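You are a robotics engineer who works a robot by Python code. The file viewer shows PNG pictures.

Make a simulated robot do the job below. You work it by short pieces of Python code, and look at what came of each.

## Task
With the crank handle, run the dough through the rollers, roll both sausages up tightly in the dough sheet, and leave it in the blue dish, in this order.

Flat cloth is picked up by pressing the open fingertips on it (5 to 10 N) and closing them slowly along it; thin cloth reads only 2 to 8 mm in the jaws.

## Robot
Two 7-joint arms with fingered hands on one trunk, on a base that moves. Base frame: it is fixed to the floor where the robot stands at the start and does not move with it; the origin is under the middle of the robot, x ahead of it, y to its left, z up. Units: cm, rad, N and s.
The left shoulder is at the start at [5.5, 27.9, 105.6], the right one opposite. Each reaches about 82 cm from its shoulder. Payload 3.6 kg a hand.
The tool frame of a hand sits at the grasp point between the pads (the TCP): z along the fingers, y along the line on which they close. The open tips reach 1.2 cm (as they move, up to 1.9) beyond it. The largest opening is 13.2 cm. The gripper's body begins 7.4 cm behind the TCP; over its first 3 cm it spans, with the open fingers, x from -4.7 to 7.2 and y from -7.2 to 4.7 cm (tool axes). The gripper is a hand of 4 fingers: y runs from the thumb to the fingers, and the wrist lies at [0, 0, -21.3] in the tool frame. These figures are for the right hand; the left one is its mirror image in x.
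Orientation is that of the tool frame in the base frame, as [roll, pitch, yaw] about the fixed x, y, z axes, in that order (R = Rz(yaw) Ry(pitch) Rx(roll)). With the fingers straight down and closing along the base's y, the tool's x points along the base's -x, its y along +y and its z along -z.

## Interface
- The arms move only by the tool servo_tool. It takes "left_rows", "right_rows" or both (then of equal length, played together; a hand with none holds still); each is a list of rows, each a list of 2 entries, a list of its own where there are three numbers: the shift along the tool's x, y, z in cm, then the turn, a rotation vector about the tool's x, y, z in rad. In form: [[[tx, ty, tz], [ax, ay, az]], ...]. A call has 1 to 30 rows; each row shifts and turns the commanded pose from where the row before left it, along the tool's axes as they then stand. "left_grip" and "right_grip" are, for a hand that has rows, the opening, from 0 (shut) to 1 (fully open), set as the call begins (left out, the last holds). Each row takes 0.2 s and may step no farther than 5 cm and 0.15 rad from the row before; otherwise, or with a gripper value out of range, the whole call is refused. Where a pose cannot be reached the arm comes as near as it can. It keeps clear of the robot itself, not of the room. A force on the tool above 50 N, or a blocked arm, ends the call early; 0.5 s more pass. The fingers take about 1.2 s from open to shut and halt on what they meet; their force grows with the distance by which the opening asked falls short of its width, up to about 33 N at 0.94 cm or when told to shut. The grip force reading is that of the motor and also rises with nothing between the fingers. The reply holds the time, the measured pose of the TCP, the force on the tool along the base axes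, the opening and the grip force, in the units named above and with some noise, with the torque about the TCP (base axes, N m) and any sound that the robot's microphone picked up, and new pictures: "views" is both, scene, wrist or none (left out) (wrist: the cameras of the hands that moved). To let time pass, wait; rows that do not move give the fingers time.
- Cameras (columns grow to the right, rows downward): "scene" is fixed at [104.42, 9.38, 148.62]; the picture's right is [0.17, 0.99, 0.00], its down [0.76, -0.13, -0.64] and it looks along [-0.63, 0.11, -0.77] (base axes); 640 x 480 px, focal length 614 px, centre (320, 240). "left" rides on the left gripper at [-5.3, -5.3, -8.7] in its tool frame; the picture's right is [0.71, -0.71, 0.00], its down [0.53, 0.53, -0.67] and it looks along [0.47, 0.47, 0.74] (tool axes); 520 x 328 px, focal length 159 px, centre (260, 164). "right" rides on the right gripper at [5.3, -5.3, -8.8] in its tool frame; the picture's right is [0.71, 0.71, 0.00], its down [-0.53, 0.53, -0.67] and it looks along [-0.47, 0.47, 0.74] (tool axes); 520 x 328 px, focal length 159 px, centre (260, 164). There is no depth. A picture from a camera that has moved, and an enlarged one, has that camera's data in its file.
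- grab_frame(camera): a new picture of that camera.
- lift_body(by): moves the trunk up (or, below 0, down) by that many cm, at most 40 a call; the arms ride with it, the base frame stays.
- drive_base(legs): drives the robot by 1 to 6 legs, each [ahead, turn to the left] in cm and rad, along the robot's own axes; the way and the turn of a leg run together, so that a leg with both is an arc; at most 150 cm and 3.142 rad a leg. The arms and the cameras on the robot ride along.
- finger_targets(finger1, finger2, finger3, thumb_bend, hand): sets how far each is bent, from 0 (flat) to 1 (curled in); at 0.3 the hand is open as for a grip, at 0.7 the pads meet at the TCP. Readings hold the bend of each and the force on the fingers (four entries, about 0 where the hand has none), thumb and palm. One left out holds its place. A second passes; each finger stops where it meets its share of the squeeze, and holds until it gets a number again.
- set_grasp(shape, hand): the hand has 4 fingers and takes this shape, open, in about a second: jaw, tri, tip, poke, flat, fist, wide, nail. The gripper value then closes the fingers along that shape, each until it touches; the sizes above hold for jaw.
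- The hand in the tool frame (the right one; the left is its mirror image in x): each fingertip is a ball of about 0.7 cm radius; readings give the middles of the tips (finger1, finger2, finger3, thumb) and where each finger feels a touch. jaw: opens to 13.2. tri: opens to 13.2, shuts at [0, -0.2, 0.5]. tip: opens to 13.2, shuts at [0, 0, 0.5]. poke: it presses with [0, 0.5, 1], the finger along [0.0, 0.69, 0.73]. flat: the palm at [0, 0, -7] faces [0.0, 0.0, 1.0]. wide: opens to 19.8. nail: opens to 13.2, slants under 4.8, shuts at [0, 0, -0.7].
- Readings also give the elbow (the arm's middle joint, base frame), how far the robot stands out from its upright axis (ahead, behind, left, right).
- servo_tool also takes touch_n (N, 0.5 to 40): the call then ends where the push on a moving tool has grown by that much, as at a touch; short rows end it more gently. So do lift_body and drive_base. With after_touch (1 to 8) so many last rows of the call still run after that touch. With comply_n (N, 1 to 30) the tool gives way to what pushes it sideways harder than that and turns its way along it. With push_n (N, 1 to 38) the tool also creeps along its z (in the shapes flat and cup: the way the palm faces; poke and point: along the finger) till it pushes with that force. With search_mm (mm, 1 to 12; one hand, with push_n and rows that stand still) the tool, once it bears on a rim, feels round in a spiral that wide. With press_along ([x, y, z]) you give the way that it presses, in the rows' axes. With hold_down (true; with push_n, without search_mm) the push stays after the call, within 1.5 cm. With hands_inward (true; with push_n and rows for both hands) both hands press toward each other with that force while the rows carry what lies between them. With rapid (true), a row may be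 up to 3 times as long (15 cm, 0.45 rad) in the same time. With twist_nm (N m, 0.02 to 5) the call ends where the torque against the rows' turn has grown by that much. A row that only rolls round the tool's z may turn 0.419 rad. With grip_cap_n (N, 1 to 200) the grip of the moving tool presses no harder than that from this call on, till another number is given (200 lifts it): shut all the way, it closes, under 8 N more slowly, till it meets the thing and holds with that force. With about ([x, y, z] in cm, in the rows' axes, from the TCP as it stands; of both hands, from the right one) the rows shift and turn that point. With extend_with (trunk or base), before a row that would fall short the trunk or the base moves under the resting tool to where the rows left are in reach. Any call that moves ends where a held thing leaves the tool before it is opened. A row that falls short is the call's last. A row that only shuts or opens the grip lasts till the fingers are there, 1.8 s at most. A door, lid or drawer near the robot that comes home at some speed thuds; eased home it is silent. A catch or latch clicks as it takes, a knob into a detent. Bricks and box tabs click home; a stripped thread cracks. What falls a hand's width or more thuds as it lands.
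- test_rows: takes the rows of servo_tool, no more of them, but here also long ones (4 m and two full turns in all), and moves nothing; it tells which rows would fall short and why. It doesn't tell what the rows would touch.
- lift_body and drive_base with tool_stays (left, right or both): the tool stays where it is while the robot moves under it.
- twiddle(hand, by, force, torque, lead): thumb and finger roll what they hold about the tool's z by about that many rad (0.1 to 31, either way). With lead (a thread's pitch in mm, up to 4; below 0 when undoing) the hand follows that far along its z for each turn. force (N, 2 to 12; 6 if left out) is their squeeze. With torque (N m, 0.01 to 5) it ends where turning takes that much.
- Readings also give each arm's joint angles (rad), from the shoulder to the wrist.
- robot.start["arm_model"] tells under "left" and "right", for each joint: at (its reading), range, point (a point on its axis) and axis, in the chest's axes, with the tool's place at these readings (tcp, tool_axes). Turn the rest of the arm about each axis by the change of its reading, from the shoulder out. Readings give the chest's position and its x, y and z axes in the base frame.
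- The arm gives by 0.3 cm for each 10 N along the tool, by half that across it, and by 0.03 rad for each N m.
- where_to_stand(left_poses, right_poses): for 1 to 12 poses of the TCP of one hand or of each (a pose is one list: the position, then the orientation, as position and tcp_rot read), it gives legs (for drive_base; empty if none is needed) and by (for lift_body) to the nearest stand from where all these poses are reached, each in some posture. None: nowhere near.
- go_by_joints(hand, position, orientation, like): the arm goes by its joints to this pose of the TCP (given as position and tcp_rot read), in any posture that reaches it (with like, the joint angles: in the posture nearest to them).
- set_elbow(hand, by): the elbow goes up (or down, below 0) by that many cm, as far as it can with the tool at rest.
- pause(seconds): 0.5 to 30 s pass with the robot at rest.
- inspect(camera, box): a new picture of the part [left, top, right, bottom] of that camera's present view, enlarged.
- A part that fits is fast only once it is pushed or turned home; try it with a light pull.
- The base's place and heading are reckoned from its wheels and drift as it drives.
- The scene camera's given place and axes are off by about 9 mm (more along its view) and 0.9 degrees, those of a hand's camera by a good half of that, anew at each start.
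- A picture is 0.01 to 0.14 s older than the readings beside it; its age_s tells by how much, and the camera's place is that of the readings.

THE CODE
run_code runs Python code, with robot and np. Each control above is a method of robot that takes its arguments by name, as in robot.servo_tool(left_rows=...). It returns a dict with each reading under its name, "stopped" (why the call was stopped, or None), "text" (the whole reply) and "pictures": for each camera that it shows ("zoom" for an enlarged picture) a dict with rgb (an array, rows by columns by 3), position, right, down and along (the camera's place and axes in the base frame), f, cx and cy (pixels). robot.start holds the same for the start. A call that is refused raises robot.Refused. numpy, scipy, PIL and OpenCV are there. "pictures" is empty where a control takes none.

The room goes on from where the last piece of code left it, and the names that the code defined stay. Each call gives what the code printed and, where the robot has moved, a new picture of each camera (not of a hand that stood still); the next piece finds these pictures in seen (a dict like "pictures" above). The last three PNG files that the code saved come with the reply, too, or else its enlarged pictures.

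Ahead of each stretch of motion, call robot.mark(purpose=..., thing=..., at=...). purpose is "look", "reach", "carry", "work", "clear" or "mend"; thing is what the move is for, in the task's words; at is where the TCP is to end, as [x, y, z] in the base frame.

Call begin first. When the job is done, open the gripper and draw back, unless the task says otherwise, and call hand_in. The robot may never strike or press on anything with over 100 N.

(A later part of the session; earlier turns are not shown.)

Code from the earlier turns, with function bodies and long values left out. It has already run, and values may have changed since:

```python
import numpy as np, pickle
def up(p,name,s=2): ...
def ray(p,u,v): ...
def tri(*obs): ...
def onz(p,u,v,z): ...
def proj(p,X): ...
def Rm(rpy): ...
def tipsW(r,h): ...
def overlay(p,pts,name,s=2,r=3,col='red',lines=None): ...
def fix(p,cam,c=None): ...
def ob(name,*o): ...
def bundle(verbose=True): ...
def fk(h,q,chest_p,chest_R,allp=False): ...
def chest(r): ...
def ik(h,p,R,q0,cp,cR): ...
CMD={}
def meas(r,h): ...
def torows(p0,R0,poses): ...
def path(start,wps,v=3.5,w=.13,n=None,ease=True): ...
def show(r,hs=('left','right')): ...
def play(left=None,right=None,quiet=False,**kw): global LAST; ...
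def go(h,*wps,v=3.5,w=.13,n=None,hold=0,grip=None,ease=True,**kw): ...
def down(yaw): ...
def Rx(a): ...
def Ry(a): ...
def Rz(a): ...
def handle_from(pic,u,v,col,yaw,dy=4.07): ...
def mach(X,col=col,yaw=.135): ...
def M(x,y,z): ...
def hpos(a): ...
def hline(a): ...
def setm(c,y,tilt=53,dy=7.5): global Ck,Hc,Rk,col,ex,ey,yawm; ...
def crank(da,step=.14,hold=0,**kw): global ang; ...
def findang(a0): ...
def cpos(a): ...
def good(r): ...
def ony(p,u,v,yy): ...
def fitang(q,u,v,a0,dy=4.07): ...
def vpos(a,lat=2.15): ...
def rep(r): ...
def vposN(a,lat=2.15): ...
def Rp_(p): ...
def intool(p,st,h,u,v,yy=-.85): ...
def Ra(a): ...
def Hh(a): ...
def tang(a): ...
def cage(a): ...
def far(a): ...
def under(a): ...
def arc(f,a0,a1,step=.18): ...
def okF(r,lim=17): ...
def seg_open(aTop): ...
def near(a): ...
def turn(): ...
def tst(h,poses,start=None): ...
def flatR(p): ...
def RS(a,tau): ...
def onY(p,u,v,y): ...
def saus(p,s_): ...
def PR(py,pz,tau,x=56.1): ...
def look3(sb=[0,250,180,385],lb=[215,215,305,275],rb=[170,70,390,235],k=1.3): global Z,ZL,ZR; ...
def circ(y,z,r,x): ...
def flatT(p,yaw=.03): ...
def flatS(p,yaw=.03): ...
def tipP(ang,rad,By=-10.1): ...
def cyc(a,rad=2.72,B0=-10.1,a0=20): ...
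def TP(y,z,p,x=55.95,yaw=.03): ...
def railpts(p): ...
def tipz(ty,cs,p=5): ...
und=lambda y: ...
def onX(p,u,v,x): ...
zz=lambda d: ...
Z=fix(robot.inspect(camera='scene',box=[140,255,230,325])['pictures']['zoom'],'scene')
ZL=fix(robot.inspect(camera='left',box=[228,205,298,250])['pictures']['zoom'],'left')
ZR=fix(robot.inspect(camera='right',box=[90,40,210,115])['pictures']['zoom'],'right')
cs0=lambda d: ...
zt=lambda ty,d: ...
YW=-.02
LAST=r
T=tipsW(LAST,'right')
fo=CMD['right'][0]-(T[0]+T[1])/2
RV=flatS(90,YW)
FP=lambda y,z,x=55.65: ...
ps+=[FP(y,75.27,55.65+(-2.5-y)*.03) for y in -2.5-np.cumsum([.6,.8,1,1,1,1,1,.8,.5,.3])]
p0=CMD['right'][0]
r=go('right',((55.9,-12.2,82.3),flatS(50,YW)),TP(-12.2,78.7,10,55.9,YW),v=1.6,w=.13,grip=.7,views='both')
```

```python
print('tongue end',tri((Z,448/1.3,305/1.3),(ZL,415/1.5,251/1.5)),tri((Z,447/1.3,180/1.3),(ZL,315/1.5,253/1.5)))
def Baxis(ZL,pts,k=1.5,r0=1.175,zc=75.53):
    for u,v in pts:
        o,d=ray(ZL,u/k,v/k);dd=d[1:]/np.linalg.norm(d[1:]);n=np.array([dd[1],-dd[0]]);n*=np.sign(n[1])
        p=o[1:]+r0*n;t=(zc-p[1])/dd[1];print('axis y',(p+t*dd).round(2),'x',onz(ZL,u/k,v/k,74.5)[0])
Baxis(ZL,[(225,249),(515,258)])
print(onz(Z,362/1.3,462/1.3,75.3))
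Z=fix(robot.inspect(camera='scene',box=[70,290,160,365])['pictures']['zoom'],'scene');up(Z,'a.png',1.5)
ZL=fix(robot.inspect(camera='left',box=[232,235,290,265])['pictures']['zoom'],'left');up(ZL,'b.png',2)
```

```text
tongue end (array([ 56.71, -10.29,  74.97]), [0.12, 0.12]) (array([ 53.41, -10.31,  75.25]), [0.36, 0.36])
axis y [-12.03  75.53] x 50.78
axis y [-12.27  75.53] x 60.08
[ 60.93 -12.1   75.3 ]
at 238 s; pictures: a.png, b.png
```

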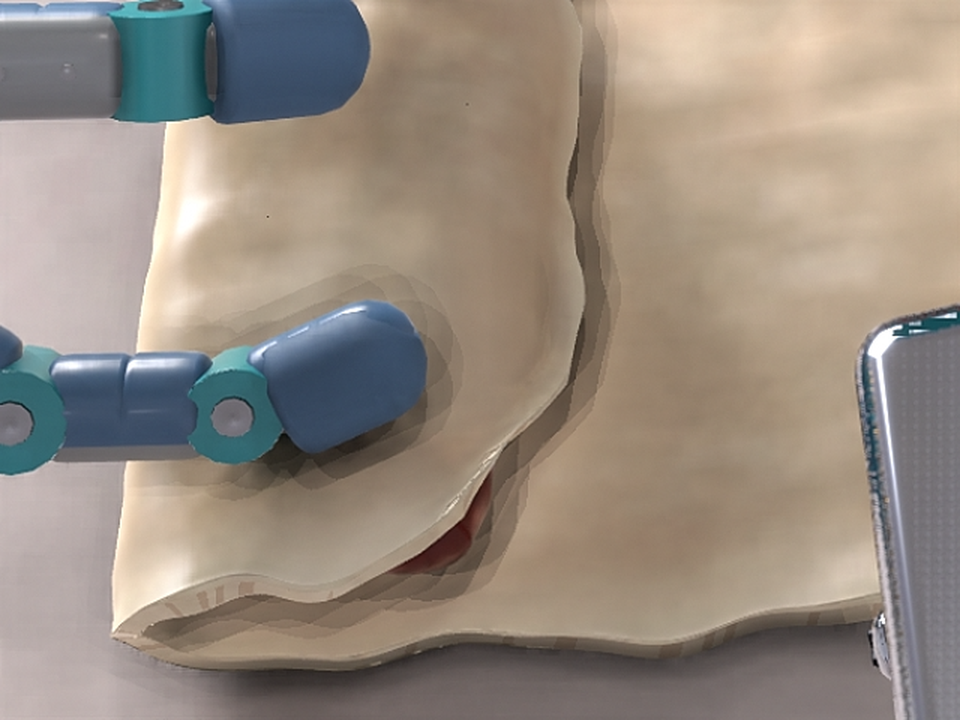

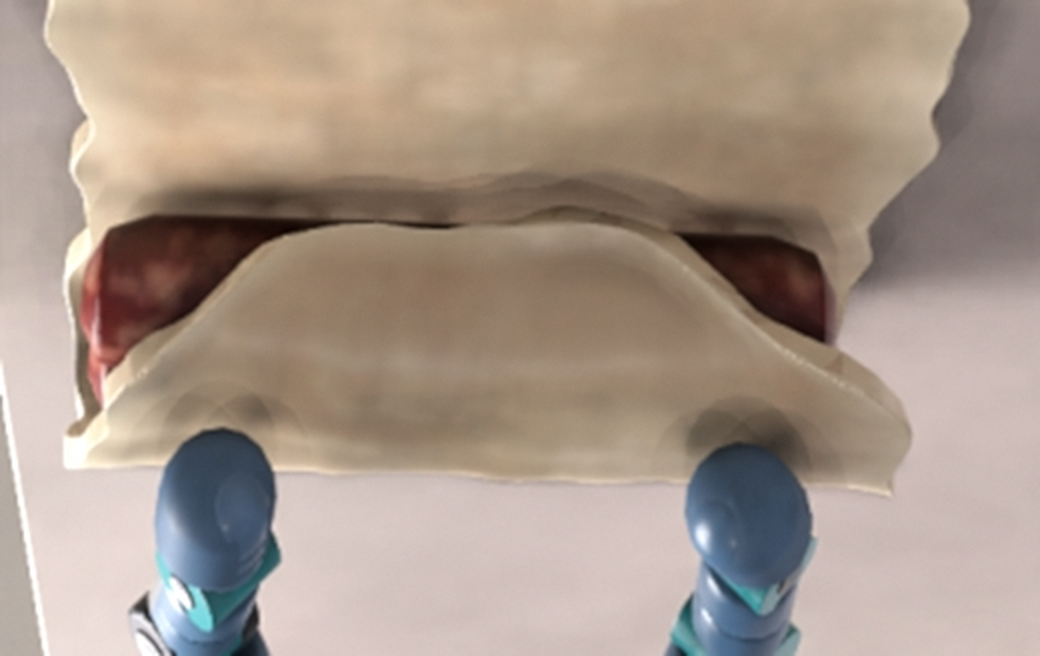

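```python
B0=-12.2;PP=10;RR=flatS(PP,YW);dn=(RR.T@np.array([0,0,-1.])).round(4).tolist()
T=tipsW(LAST,'right');t0=(T[2]+T[3])/2
csf=lambda d:[(B0-2.35+d,75.53,1.55),(B0+d,75.53+np.interp(d,[1.2,2.2],[0,.38]),1.55)]
zt=lambda d: tipz(t0[1]+2*d,csf(d),PP)-.25
p0=CMD['right'][0]+[0,0,zt(0)+.12-t0[2]]
r=go('right',(p0,RR),n=2,quiet=True);show(r,['right'])
N=16;s_=np.cumsum(np.r_[.5,np.ones(N-2),.5]);s_=s_/s_[-1]*3.0
ps=[(p0+np.array([.04*d,2*d,zt(d)-zt(0)]),RR) for d in s_]
print(np.round([p[0][2] for p in ps],2))
robot.mark(purpose='work',thing='dough roll',at=list(ps[-1][0].round(1)))
r=play(right=ps,push_n=2.5,press_along=dn,views='both');print(tipsW(r,'right').round(2))
look3(sb=[70,265,190,375],lb=[225,222,297,265],rb=[20,20,300,200])
S=fix(r['pictures']['scene'],'scene')
```

```text
t 238.4 stopped: None
  right [55.94, -12.28, 81.7] [1.808, -0.773, 2.96] F [0.0, 0.4, 0.8] T [-0.01, -0.01, -0.03] w 9.12 gf 0.1 ff [0.0, 0.0, 0.0, 0.1, 0.0, 0.1]
   | right joints allow a turn about the tool's z of: [4.014, -2.618]
[81.87 81.84 81.79 81.78 81.8  81.81 81.86 81.95 82.04 82.13 82.22 82.26
 82.24 82.21 82.16 82.14]
t 242.1 stopped: None
  right [56.06, -6.27, 81.59] [1.808, -0.771, 2.953] F [-0.3, -0.3, 3.4] T [-0.1, 0.05, 0.01] w 9.11 gf 0.3 ff [0.0, 0.0, 0.0, 0.0, 0.0, 0.0]
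   | right joints allow a turn about the tool's z of: [4.014, -2.618]
[[52.42 -5.04 85.17]
 [59.71 -5.23 85.12]
 [59.72 -6.51 77.9 ]
 [52.25 -6.32 77.77]]
at 242 s; pictures: scene, right, a.png, b.png, c.png
```

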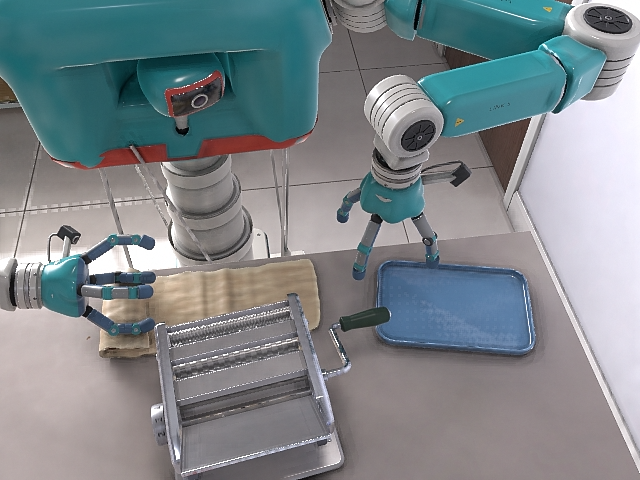

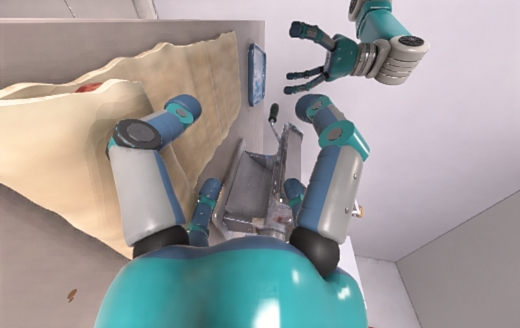

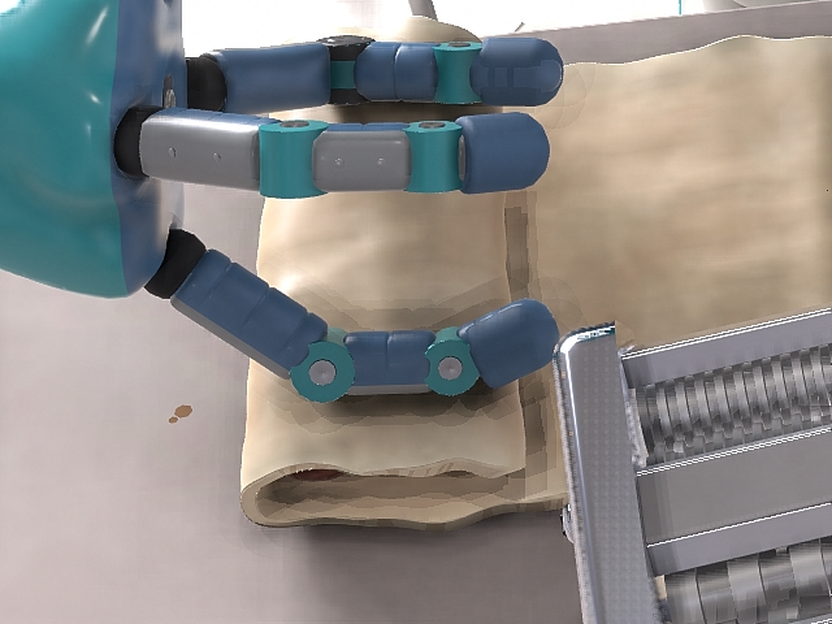

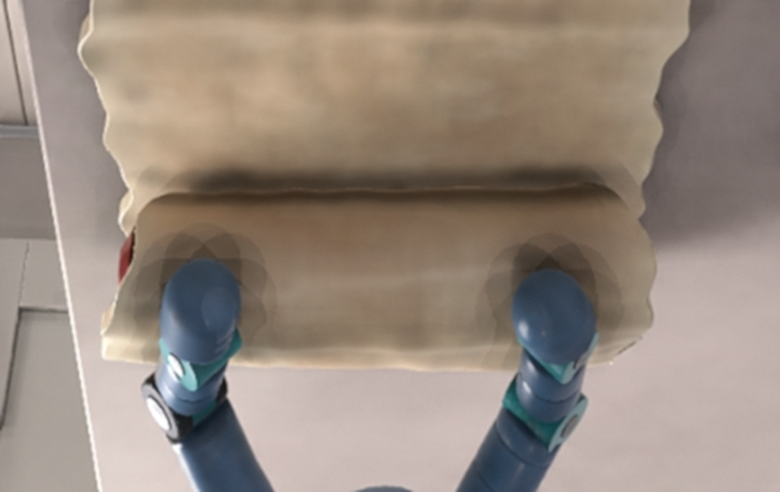

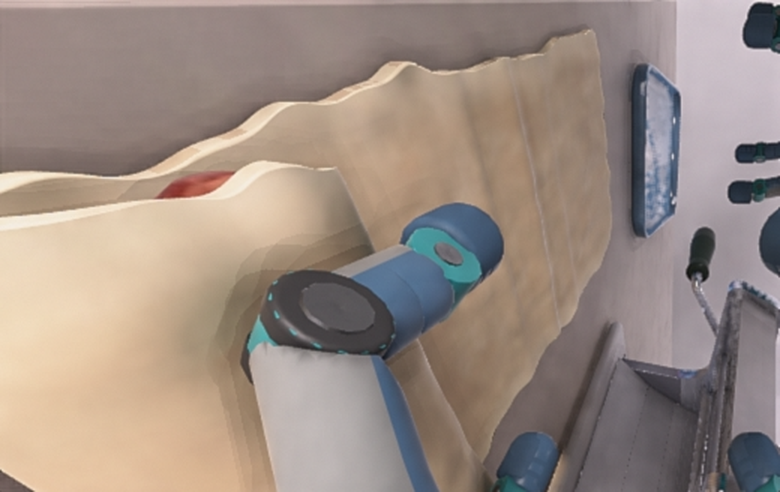

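```python
print('rear',[onz(Z,u/1.3,v/1.3,75.9) for u,v in[(243,480),(251,330),(262,210)]])
print('front',[onz(Z,u/1.3,v/1.3,75.4) for u,v in[(505,220),(508,290),(525,440)]])
print('B',[onz(ZR,200/1.5,180/1.5,z) for z in(75.5,75.9)],tri((ZR,205/1.5,178/1.5),(ZL,121/1.5,262/1.5)))
Baxis(ZL,[(200,193),(400,189),(590,184)],r0=.6,zc=75.2)
for B in(-9.0,-9.3,-9.6): print(B,tipz(-6.41,[(B-2.35,75.53,1.55),(B,75.53,1.55)],10)-.25)
Z=fix(robot.inspect(camera='scene',box=[92,315,164,369])['pictures']['zoom'],'scene');up(Z,'a.png',1.5)
ZR=fix(robot.inspect(camera='right',box=[0,45,170,150])['pictures']['zoom'],'right');up(ZR,'c.png',2)
```

```text
rear [array([ 61.56, -13.35,  75.9 ]), array([ 57.38, -13.44,  75.9 ]), array([ 53.87, -13.41,  75.9 ])]
front [array([54.75, -7.51, 75.4 ]), array([56.86, -7.39, 75.4 ]), array([61.19, -6.9 , 75.4 ])]
B [array([50.33, -9.07, 75.5 ]), array([50.22, -9.36, 75.9 ])] (array([50.01, -9.15, 75.75]), [0.25, 0.25])
axis y [-7.92 75.2 ] x 51.6
axis y [-7.46 75.2 ] x 56.41
axis y [-6.97 75.2 ] x 60.93
-9.0 77.64439147663487
-9.3 77.5818454496481
-9.6 77.51902582144761
at 242 s; pictures: a.png, c.png
```

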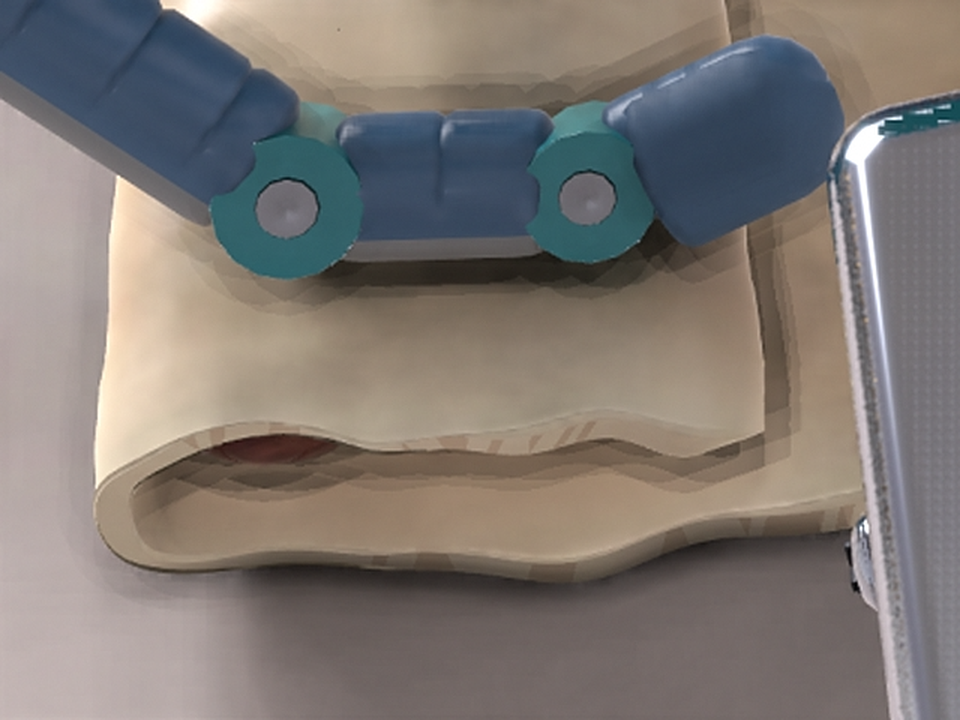

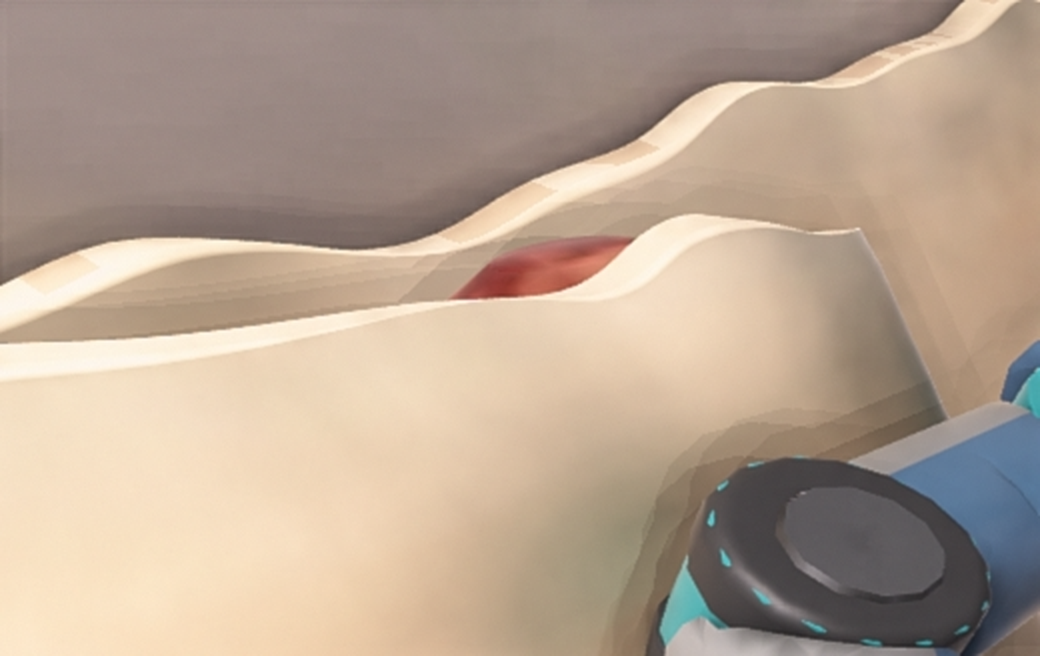

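```python
def stroke(B0,D,csf,N,pn=2.5,slow=.5):
    T=tipsW(LAST,'right');t0=(T[2]+T[3])/2;p0=CMD['right'][0].copy()
    zt=lambda d: tipz(t0[1]+2*d,csf(d),PP)
    s_=np.cumsum(np.r_[slow,np.ones(N-2),.5]);s_=s_/s_[-1]*D
    ps=[(p0+np.array([-YW*2*d,2*d,zt(d)-zt(0)]),RR) for d in s_]
    print(np.round([p[0][2] for p in ps],2))
    robot.mark(purpose='work',thing='dough roll',at=list(ps[-1][0].round(1)))
    r=play(right=ps,push_n=pn,press_along=dn,views='both');print(tipsW(r,'right').round(2))
    return r
B0=-9.3
r=stroke(B0,3.2,lambda d:[(B0-2.35+d,75.53+np.interp(d,[.9,1.9],[0,.35]),1.55),(B0+d,75.85,1.55)],13)
look3(sb=[90,260,210,370],lb=[222,215,300,262],rb=[0,20,280,200])
```

```text
[81.56 81.51 81.45 81.39 81.34 81.28 81.23 81.17 81.12 81.06 81.01 80.94
 80.89]
t 245.2 stopped: None
  right [56.1, 0.22, 81.11] [1.81, -0.773, 2.955] F [-0.3, 0.9, 0.7] T [0.05, 0.01, -0.03] w 9.19 gf 0.1 ff [0.0, 0.0, 0.0, 0.0, 0.0, 0.0]
   | right joints allow a turn about the tool's z of: [4.014, -2.793]
[[ 5.247e+01  1.440e+00  8.469e+01]
 [ 5.975e+01  1.280e+00  8.463e+01]
 [ 5.988e+01 -5.000e-02  7.741e+01]
 [ 5.228e+01  1.500e-01  7.730e+01]]
at 245 s; pictures: scene, right, a.png, b.png, c.png
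```

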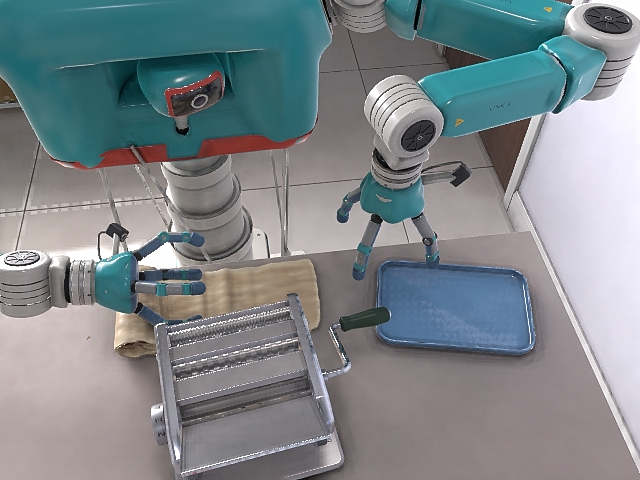

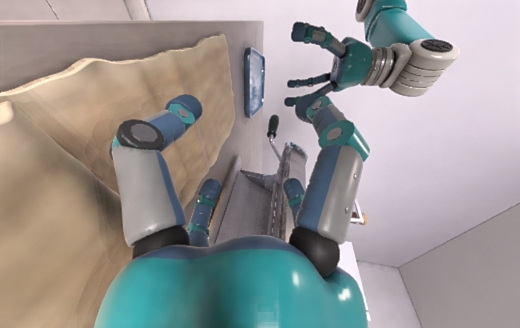

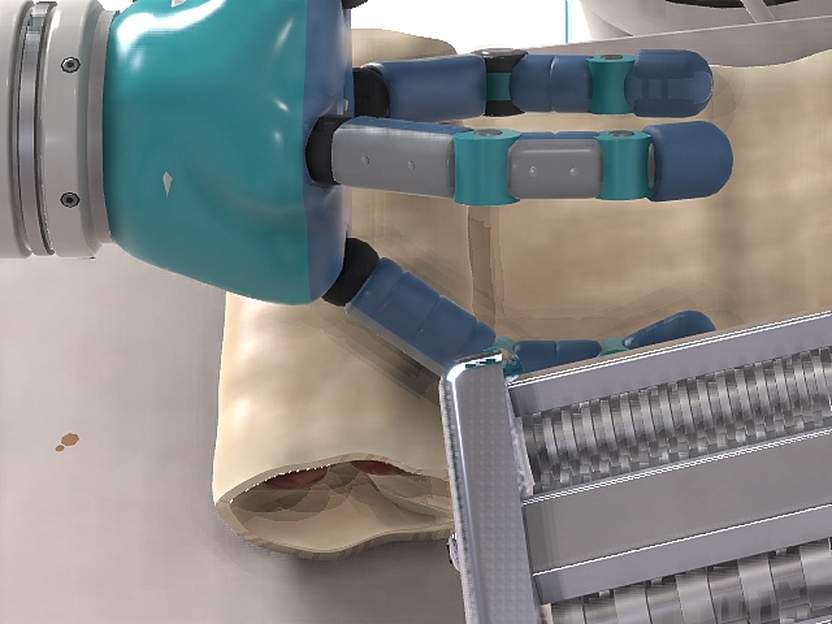

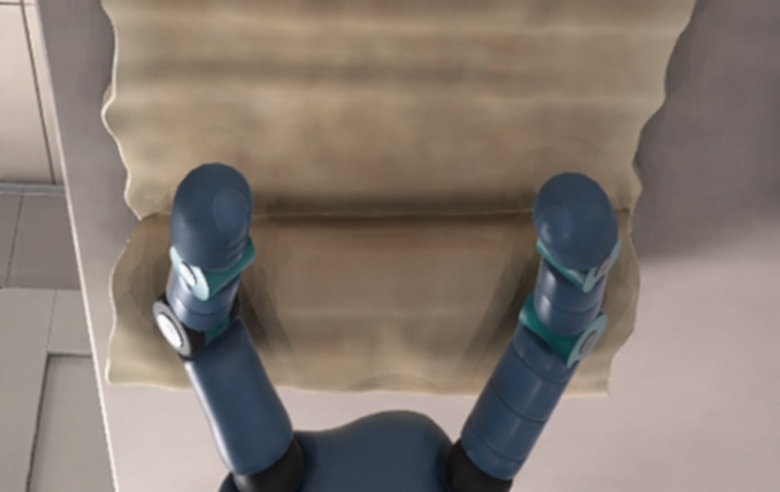

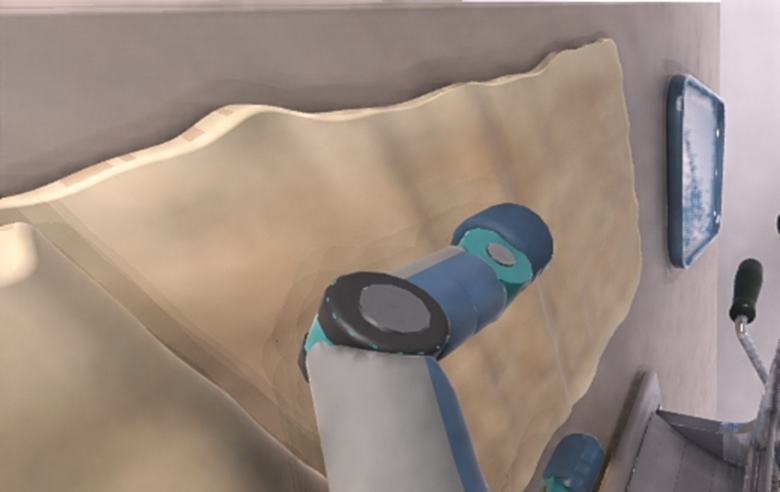

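```python
print('rear',[onz(Z,u/1.3,v/1.3,76.0) for u,v in[(213,490),(219,380),(226,300)]])
print('front',[onz(Z,u/1.3,v/1.3,75.5) for u,v in[(468,230),(473,310)]])
Baxis(ZL,[(150,213),(400,214),(615,210)],r0=.8,zc=75.3)
def restroke(A0,D,hA,hB,rr,pn=3.5,x=56.0,lead=0.0,left=None,step=.75):
    csf=lambda d:[(A0+d,hA(d),rr(d)),(A0+2.5+d,hB(d),rr(d))]
    T=tipsW(LAST,'right');t0=(T[2]+T[3])/2
    top=max(hA(0),hB(0))+rr(0)+.73+1.3;ty=A0+lead
    z0=tipz(ty,csf(0),PP)-.25
    wps=[TP(t0[1]-.3,top+.1,PP,x,YW),TP(ty+1.2,top+.1,PP,x,YW),TP(ty,z0+.3,PP,x,YW)]
    robot.mark(purpose='reach',thing='dough roll',at=list(wps[-1][0].round(1)))
    ps=path(CMD['right'],wps,v=2.2)
    r=play(right=ps,left=(path(CMD['left'],left,n=len(ps)) if left else None),quiet=True);show(r,['right'])
    return stroke(A0,D,csf,int(2*D/step)+1,pn)
PP=7;RR=flatS(PP,YW);dn=(RR.T@np.array([0,0,-1.])).round(4).tolist()
r=restroke(-9.55,7.4,lambda d:np.interp(d,[0,1],[75.8,75.88]),lambda d:75.88,lambda d:np.interp(d,[5,7],[1.55,1.75]))
look3(sb=[130,245,270,355],lb=[215,195,305,252],rb=[0,20,280,200])
```

```text
rear [array([ 61.42, -11.4 ,  76.  ]), array([ 58.38, -11.42,  76.  ]), array([ 56.08, -11.37,  76.  ])]
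front [array([54.56, -5.59, 75.5 ]), array([56.98, -5.45, 75.5 ])]
axis y [-6.27 75.3 ] x 50.06
axis y [-6.02 75.3 ] x 56.39
axis y [-5.53 75.3 ] x 61.77
t 247.1 stopped: None
  right [56.03, -9.61, 81.9] [1.747, -0.773, 2.999] F [0.0, 0.5, 0.2] T [-0.04, 0.03, 0.02] w 9.15 gf 0.0 ff [0.0, 0.0, 0.1, 0.1, 0.0, 0.1]
   | right joints allow a turn about the tool's z of: [4.014, -2.618]
[81.97 82.05 82.12 82.17 82.22 82.25 82.22 82.16 82.11 82.15 82.2  82.24
 82.24 82.21 82.19 82.17 82.15 82.13 82.09 82.06]
t 251.6 stopped: None
  right [56.27, 5.02, 81.68] [1.754, -0.777, 2.992] F [-1.3, -0.3, 2.5] T [-0.18, 0.12, -0.04] w 9.19 gf 0.2 ff [0.0, 0.0, 0.0, 0.0, 0.0, 0.1]
   | right joints allow a turn about the tool's z of: [4.014, -2.793]
[[52.63  6.1  85.3 ]
 [59.92  5.93 85.25]
 [60.06  4.89 77.98]
 [52.46  5.11 77.86]]
at 252 s; pictures: scene, right, a.png, b.png, c.png
```

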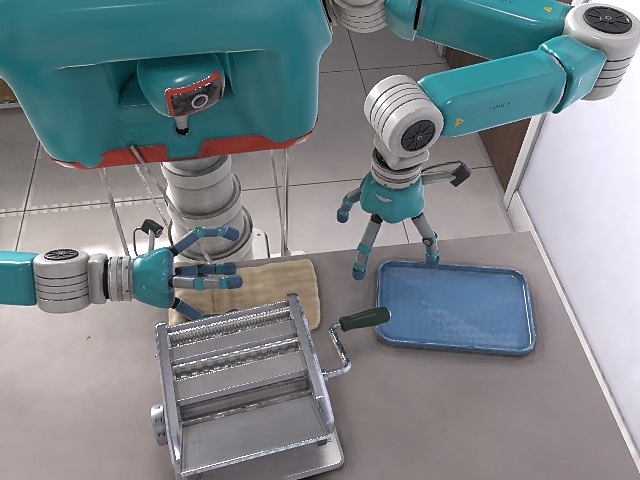

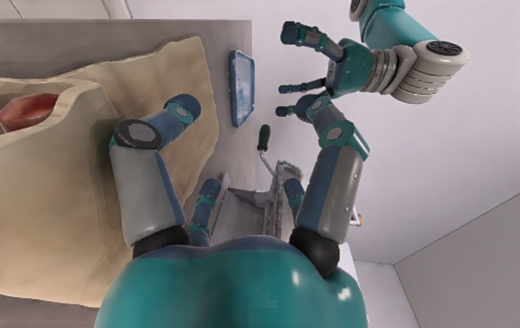

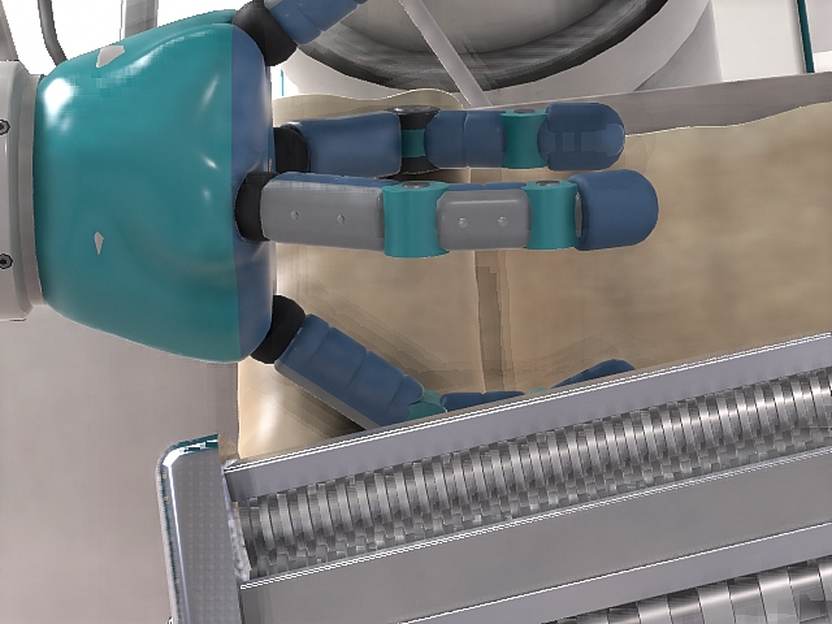

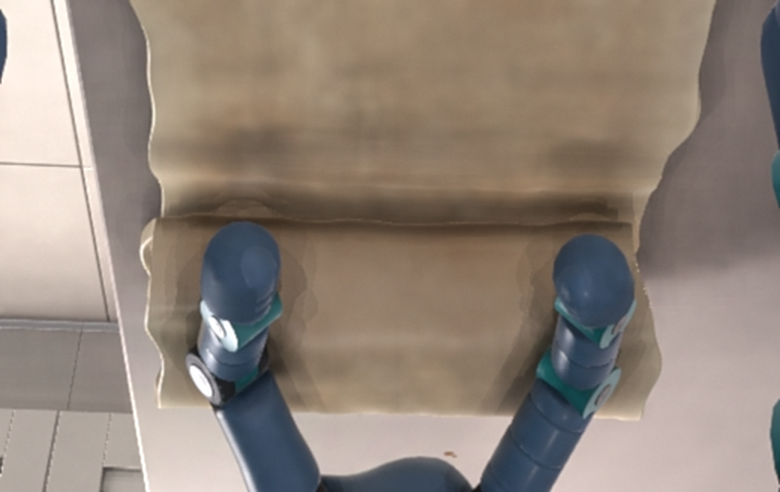

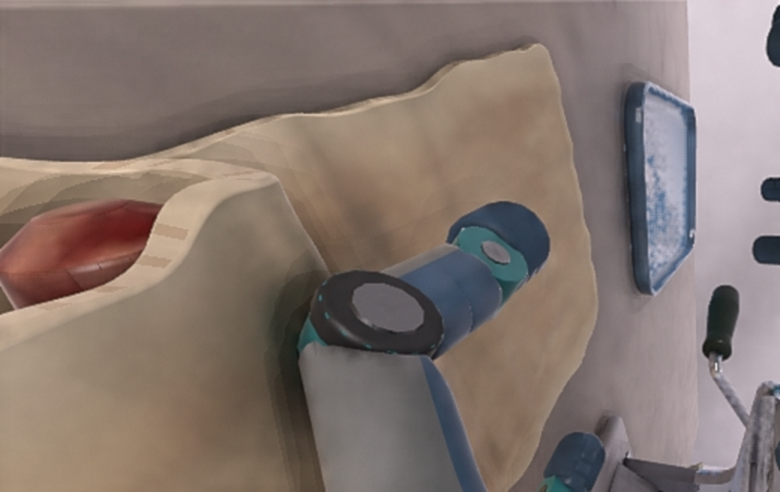

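```python
print('rear',[onz(Z,u/1.3,v/1.3,76.0) for u,v in[(238,380),(240,450)]])
print('front',[onz(Z,u/1.3,v/1.3,75.5) for u,v in[(477,270),(484,380)]])
Baxis(ZL,[(165,217),(400,224),(630,222)],r0=.9,zc=75.3)
print('B end',[onz(ZR,85/1.5,215/1.5,z) for z in(75.6,75.9,76.2)],'top edge',[onz(ZR,u/1.5,v/1.5,77.1) for u,v in[(0,320),(130,270)]],'bot edge',[onz(ZR,u/1.5,v/1.5,74.3) for u,v in[(0,158),(140,156),(300,112),(440,72),(540,44)]])
print('tail',[onz(ZR,u/1.5,v/1.5,74.35) for u,v in[(545,48),(575,150),(597,300),(545,430)]])
print('edges L',[onz(ZL,u/1.5,v/1.5,z) for u,v,z in[(155,250,75.8),(158,400,77.2),(660,370,77),(640,250,75.5),(150,130,74.3),(698,120,74.3)]])
```

```text
rear [array([57.05, -4.17, 76.  ]), array([59.08, -4.12, 76.  ])]
front [array([54.32,  1.75, 75.5 ]), array([57.66,  1.78, 75.5 ])]
axis y [ 0.96 75.3 ] x 49.86
axis y [ 0.87 75.3 ] x 55.9
axis y [ 1.24 75.3 ] x 61.8
B end [array([50.32,  0.3 , 75.6 ]), array([50.25,  0.14, 75.9 ]), array([ 5.017e+01, -2.000e-02,  7.620e+01])] top edge [array([50.42, -1.52, 77.1 ]), array([50.47, -0.55, 77.1 ])] bot edge [array([49.9 ,  0.76, 74.3 ]), array([50.22,  2.05, 74.3 ]), array([50.21,  4.96, 74.3 ]), array([50.18,  9.72, 74.3 ]), array([50.14, 16.42, 74.3 ])]
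tail [array([50.28, 16.68, 74.35]), array([54.11, 17.71, 74.35]), array([61.56, 16.79, 74.35]), array([63.19,  8.31, 74.35])]
edges L [array([49.84,  2.15, 75.8 ]), array([49.66, -3.23, 77.2 ]), array([62.69, -1.23, 77.  ]), array([61.86,  2.12, 75.5 ]), array([49.77,  5.1 , 74.3 ]), array([62.79,  6.09, 74.3 ])]
at 252 s; pictures: none, as the robot has not moved
```

```python
r=restroke(-2.4,7.8,lambda d:np.interp(d,[5.2,6.7],[75.88,76.2]),lambda d:np.interp(d,[2.7,4.2],[75.88,76.2]),lambda d:1.88,x=56.1)
look3(sb=[190,235,330,345],lb=[205,180,315,245],rb=[0,10,280,200])
```

```text
t 253.4 stopped: None
  right [56.18, -2.44, 82.26] [1.74, -0.778, 3.005] F [0.0, 0.0, 0.0] T [0.02, 0.03, -0.03] w 9.18 gf 0.1 ff [0.1, 0.0, 0.0, 0.0, 0.1, 0.0]
   | right joints allow a turn about the tool's z of: [4.014, -2.793]
[82.37 82.41 82.46 82.51 82.55 82.58 82.54 82.48 82.57 82.7  82.83 82.89
 82.88 82.83 82.77 82.71 82.65 82.58 82.52 82.46 82.43]
t 258.1 stopped: None
  right [56.59, 13.15, 82.16] [1.743, -0.775, 3.001] F [-0.6, -1.3, 4.7] T [-0.28, 0.02, -0.04] w 9.1 gf 0.1 ff [0.0, 0.0, 0.0, 0.1, 0.1, 0.0]
   | right joints allow a turn about the tool's z of: [3.142, -6.283]
[[52.94 14.2  85.78]
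 [60.22 14.04 85.75]
 [60.17 13.16 78.5 ]
 [52.91 13.32 78.41]]
at 258 s; pictures: scene, right, a.png, b.png, c.png
```

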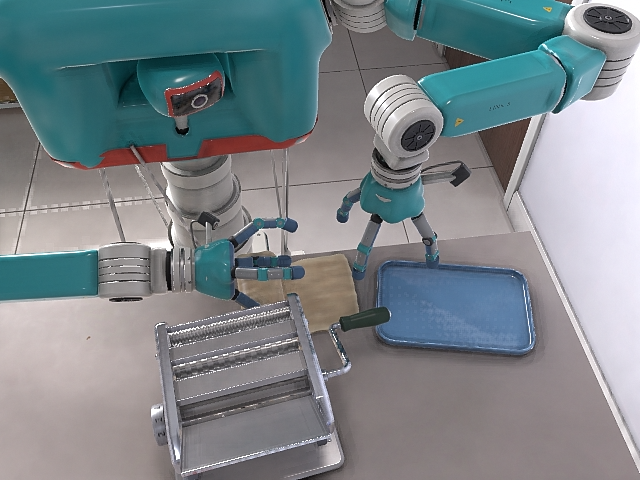

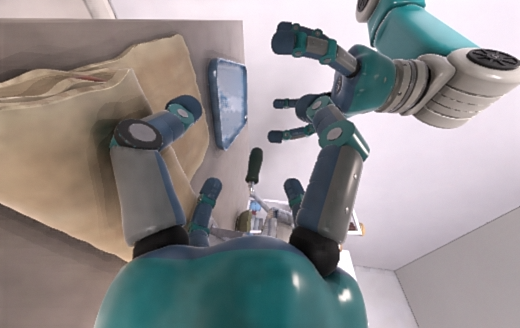

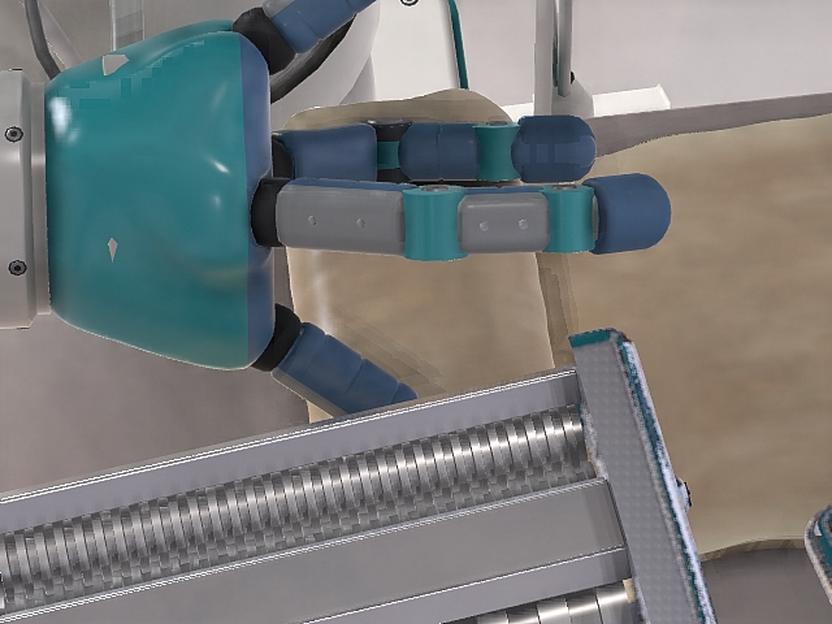

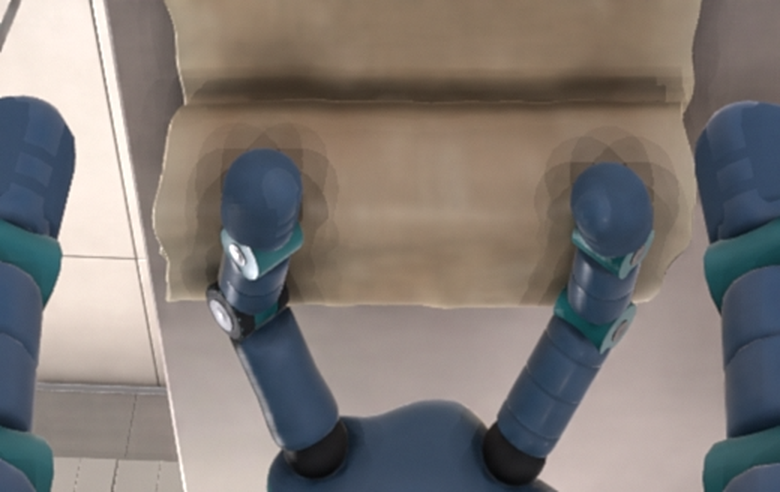

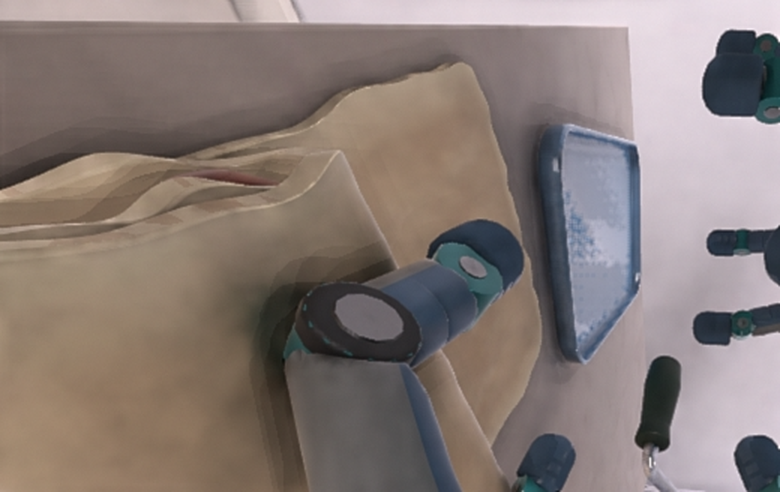

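```python
print('rear',[onz(Z,u/1.3,v/1.3,76.2) for u,v in[(289,270),(310,410)]])
print('front',[onz(Z,u/1.3,v/1.3,75.7) for u,v in[(538,265),(553,365)]])
Baxis(ZL,[(190,105),(420,101),(670,104)],r0=1.2,zc=75.7)
print('B end',[onz(ZR,235/1.5,176/1.5,z) for z in(75.6,75.9,76.2)])
print('tail',[onz(ZR,u/1.5,v/1.5,74.35) for u,v in[(467,66),(505,170),(542,330),(510,410)]])
print('nose',[onz(ZR,340/1.5,152/1.5,z) for z in(75.5,76,76.5,77)])
ZR=fix(robot.inspect(camera='right',box=[0,35,160,125])['pictures']['zoom'],'right');up(ZR,'c.png',2.4)
print(ZR['position'])
Z=fix(robot.inspect(camera='scene',box=[200,235,400,350])['pictures']['zoom'],'scene');up(Z,'a.png',1.6)
print(LAST['right_joint angles'],LAST['right_elbow'],LAST['chest position'])
```

```text
rear [array([53.66,  5.74, 76.2 ]), array([57.97,  5.96, 76.2 ])]
front [array([54.13, 12.06, 75.7 ]), array([57.24, 12.07, 75.7 ])]
axis y [10.76 75.7 ] x 50.25
axis y [11.15 75.7 ] x 56.1
axis y [11.28 75.7 ] x 62.43
B end [array([50.59, 10.88, 75.6 ]), array([50.52, 10.63, 75.9 ]), array([50.44, 10.39, 76.2 ])]
tail [array([50.03, 21.93, 74.35]), array([53.61, 22.84, 74.35]), array([61.63, 22.55, 74.35]), array([62.81, 17.35, 74.35])]
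nose [array([50.79, 13.39, 75.5 ]), array([50.65, 12.84, 76.  ]), array([50.52, 12.28, 76.5 ]), array([50.38, 11.73, 77.  ])]
[48.46356314  4.15740587 83.87840521]
[0.852, 0.473, -1.192, 1.878, 1.4, -0.215, 0.257] [50.26, -36.39, 85.14] [23.93, -0.1, 104.51]
at 258 s; pictures: c.png, a.png
```

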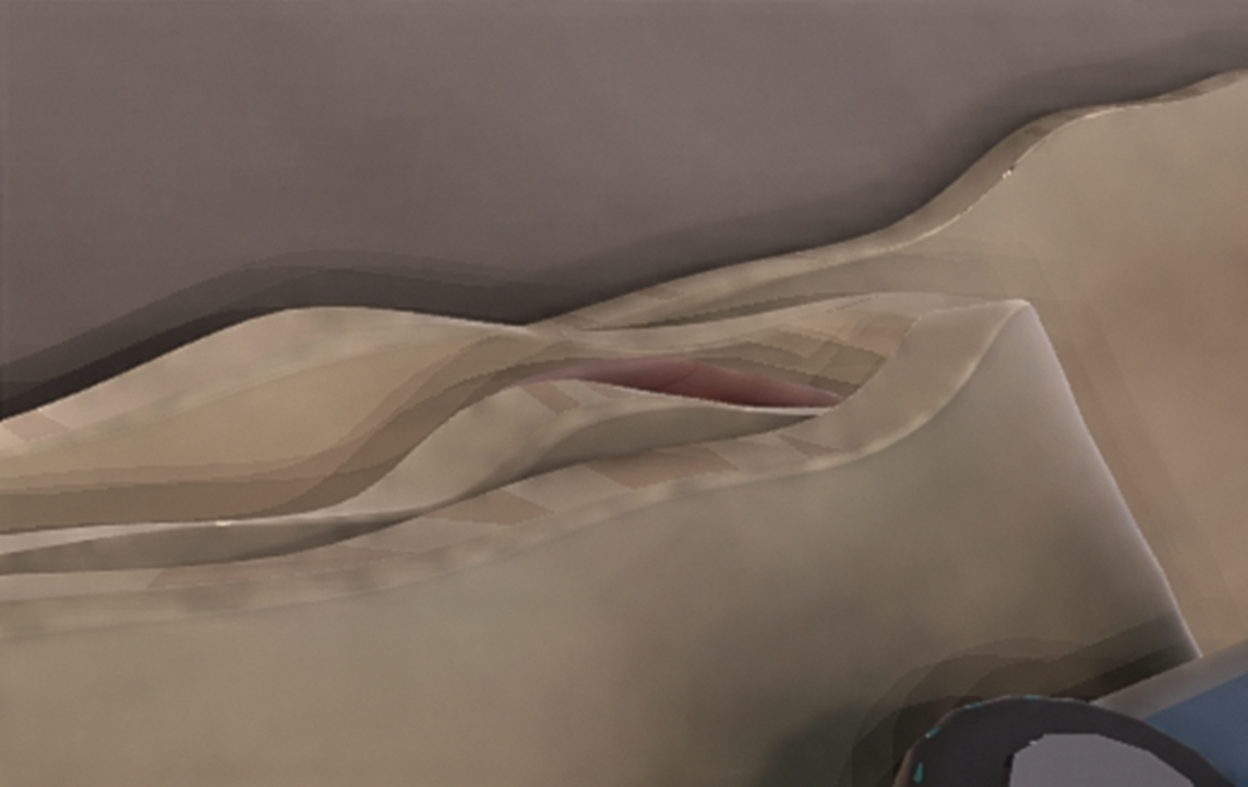

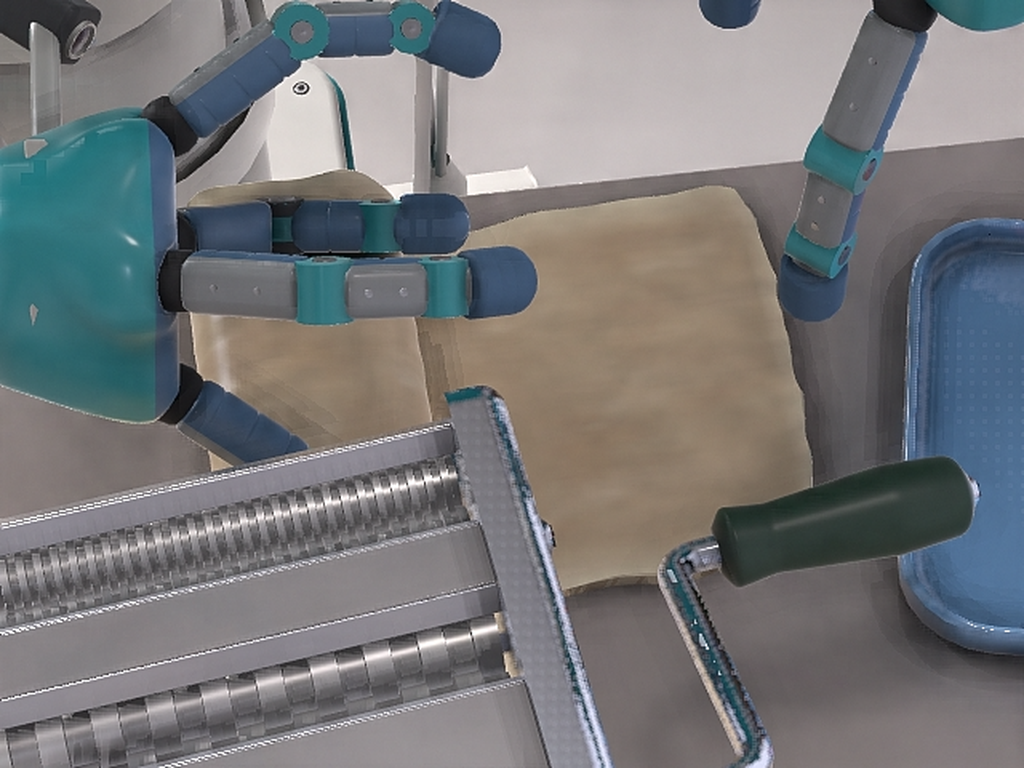

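```python
YW=0.0
r=stroke(7.75,2.4,lambda d:[(7.75+d,np.interp(d,[.3,1.5],[75.88,76.2]),1.88),(10.2+d,76.2,1.88)],9,2.5)
look3(sb=[215,235,385,350],lb=[200,150,320,230],rb=[0,10,280,200])
print('tail',[onz(Z,u/1.3,v/1.3,74.35) for u,v in[(690,300)]])
```

```text
[82.14 82.09 82.04 82.   81.95 81.9  81.86 81.81 81.79]
t 260.4 stopped: None
  right [56.43, 17.96, 82.28] [1.74, -0.781, 3.004] F [-0.6, -1.6, 1.8] T [-0.17, 0.02, -0.01] w 9.2 gf 0.1 ff [0.0, 0.0, 0.1, 0.0, 0.0, 0.0]
   | right joints allow a turn about the tool's z of: [2.967, -6.283]
[[52.8  19.   85.92]
 [60.08 18.84 85.85]
 [60.15 17.94 78.47]
 [52.72 18.14 78.55]]
tail [array([56.35, 22.75, 74.35])]
at 260 s; pictures: scene, right, a.png, b.png, c.png
```

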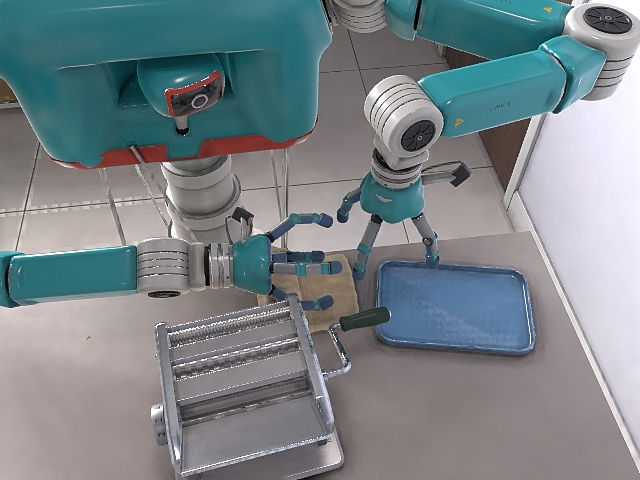

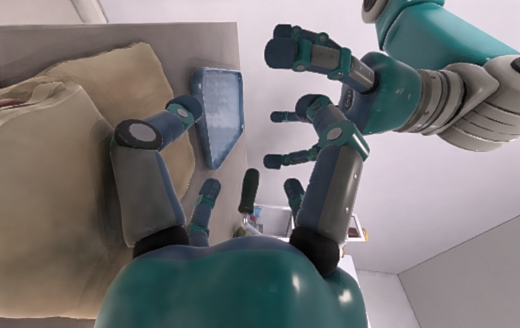

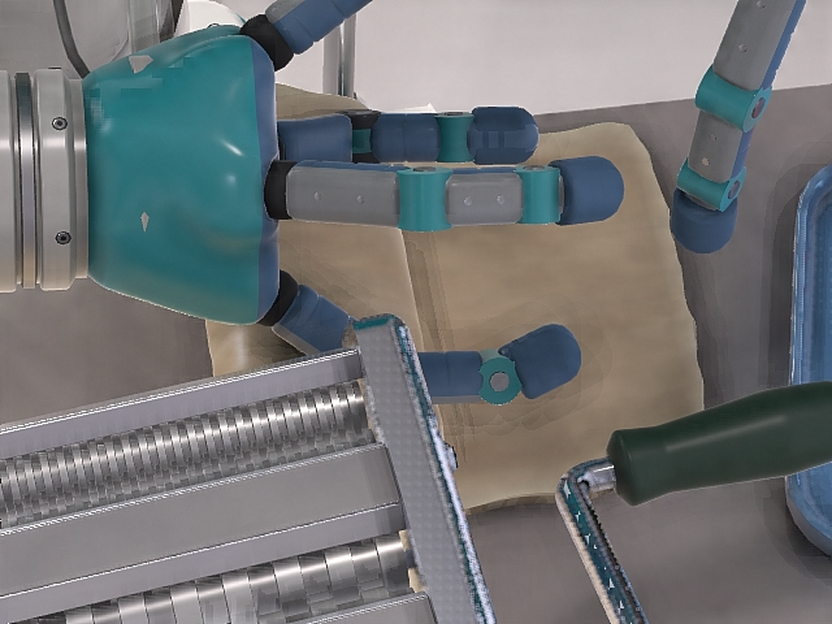

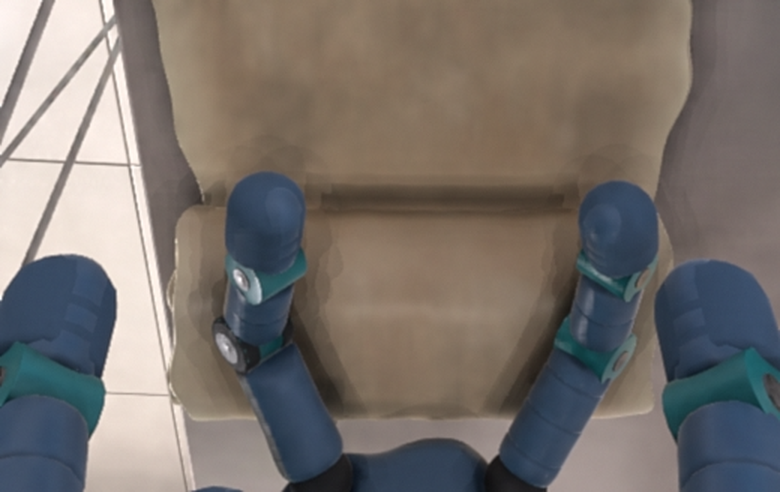

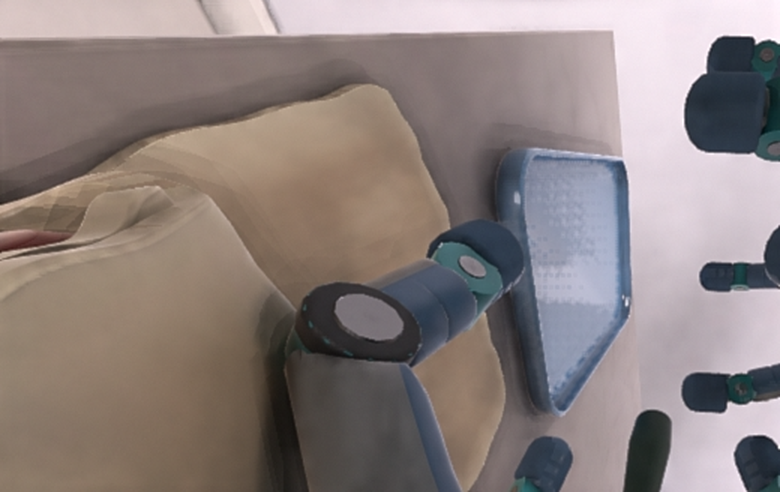

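```python
print('rear',[onz(Z,u/1.3,v/1.3,76.5) for u,v in[(206,325),(213,372)]])
print('front',[onz(Z,u/1.3,v/1.3,75.9) for u,v in[(403,240),(415,320)]])
Baxis(ZL,[(200,205),(440,210),(650,212)],r0=1.6,zc=76.0)
# top silhouette seen from the left camera
for u,v in[(220,418),(440,418),(630,414)]:
    print([onY(ZL,u/1.5,v/1.5,y) for y in(8.5,9.5)])
print('edges',[onz(ZL,u/1.5,v/1.5,z) for u,v,z in[(176,240,76),(170,380,78),(672,240,76),(660,380,78)]])
print(tst('right',[TP(10,79,7,56.1,0),TP(20,79,7,56.1,0),TP(28,78.5,7,56.1,0)]))
```

```text
rear [array([56.48,  8.34, 76.5 ]), array([58.12,  8.39, 76.5 ])]
front [array([53.93, 14.42, 75.9 ]), array([56.83, 14.39, 75.9 ])]
axis y [12.98 76.  ] x 50.03
axis y [13.03 76.  ] x 56.68
axis y [13.18 76.  ] x 62.49
[array([50.61,  8.5 , 77.97]), array([50.78,  9.5 , 78.53])]
[array([56.91,  8.5 , 77.81]), array([56.83,  9.5 , 78.37])]
[array([62.45,  8.5 , 77.54]), array([62.16,  9.5 , 78.12])]
edges [array([49.66, 14.01, 76.  ]), array([49.43, 10.5 , 78.  ]), array([62.65, 14.53, 76.  ]), array([62.68, 11.08, 78.  ])]
every row is in reach
at 260 s; pictures: scene
```

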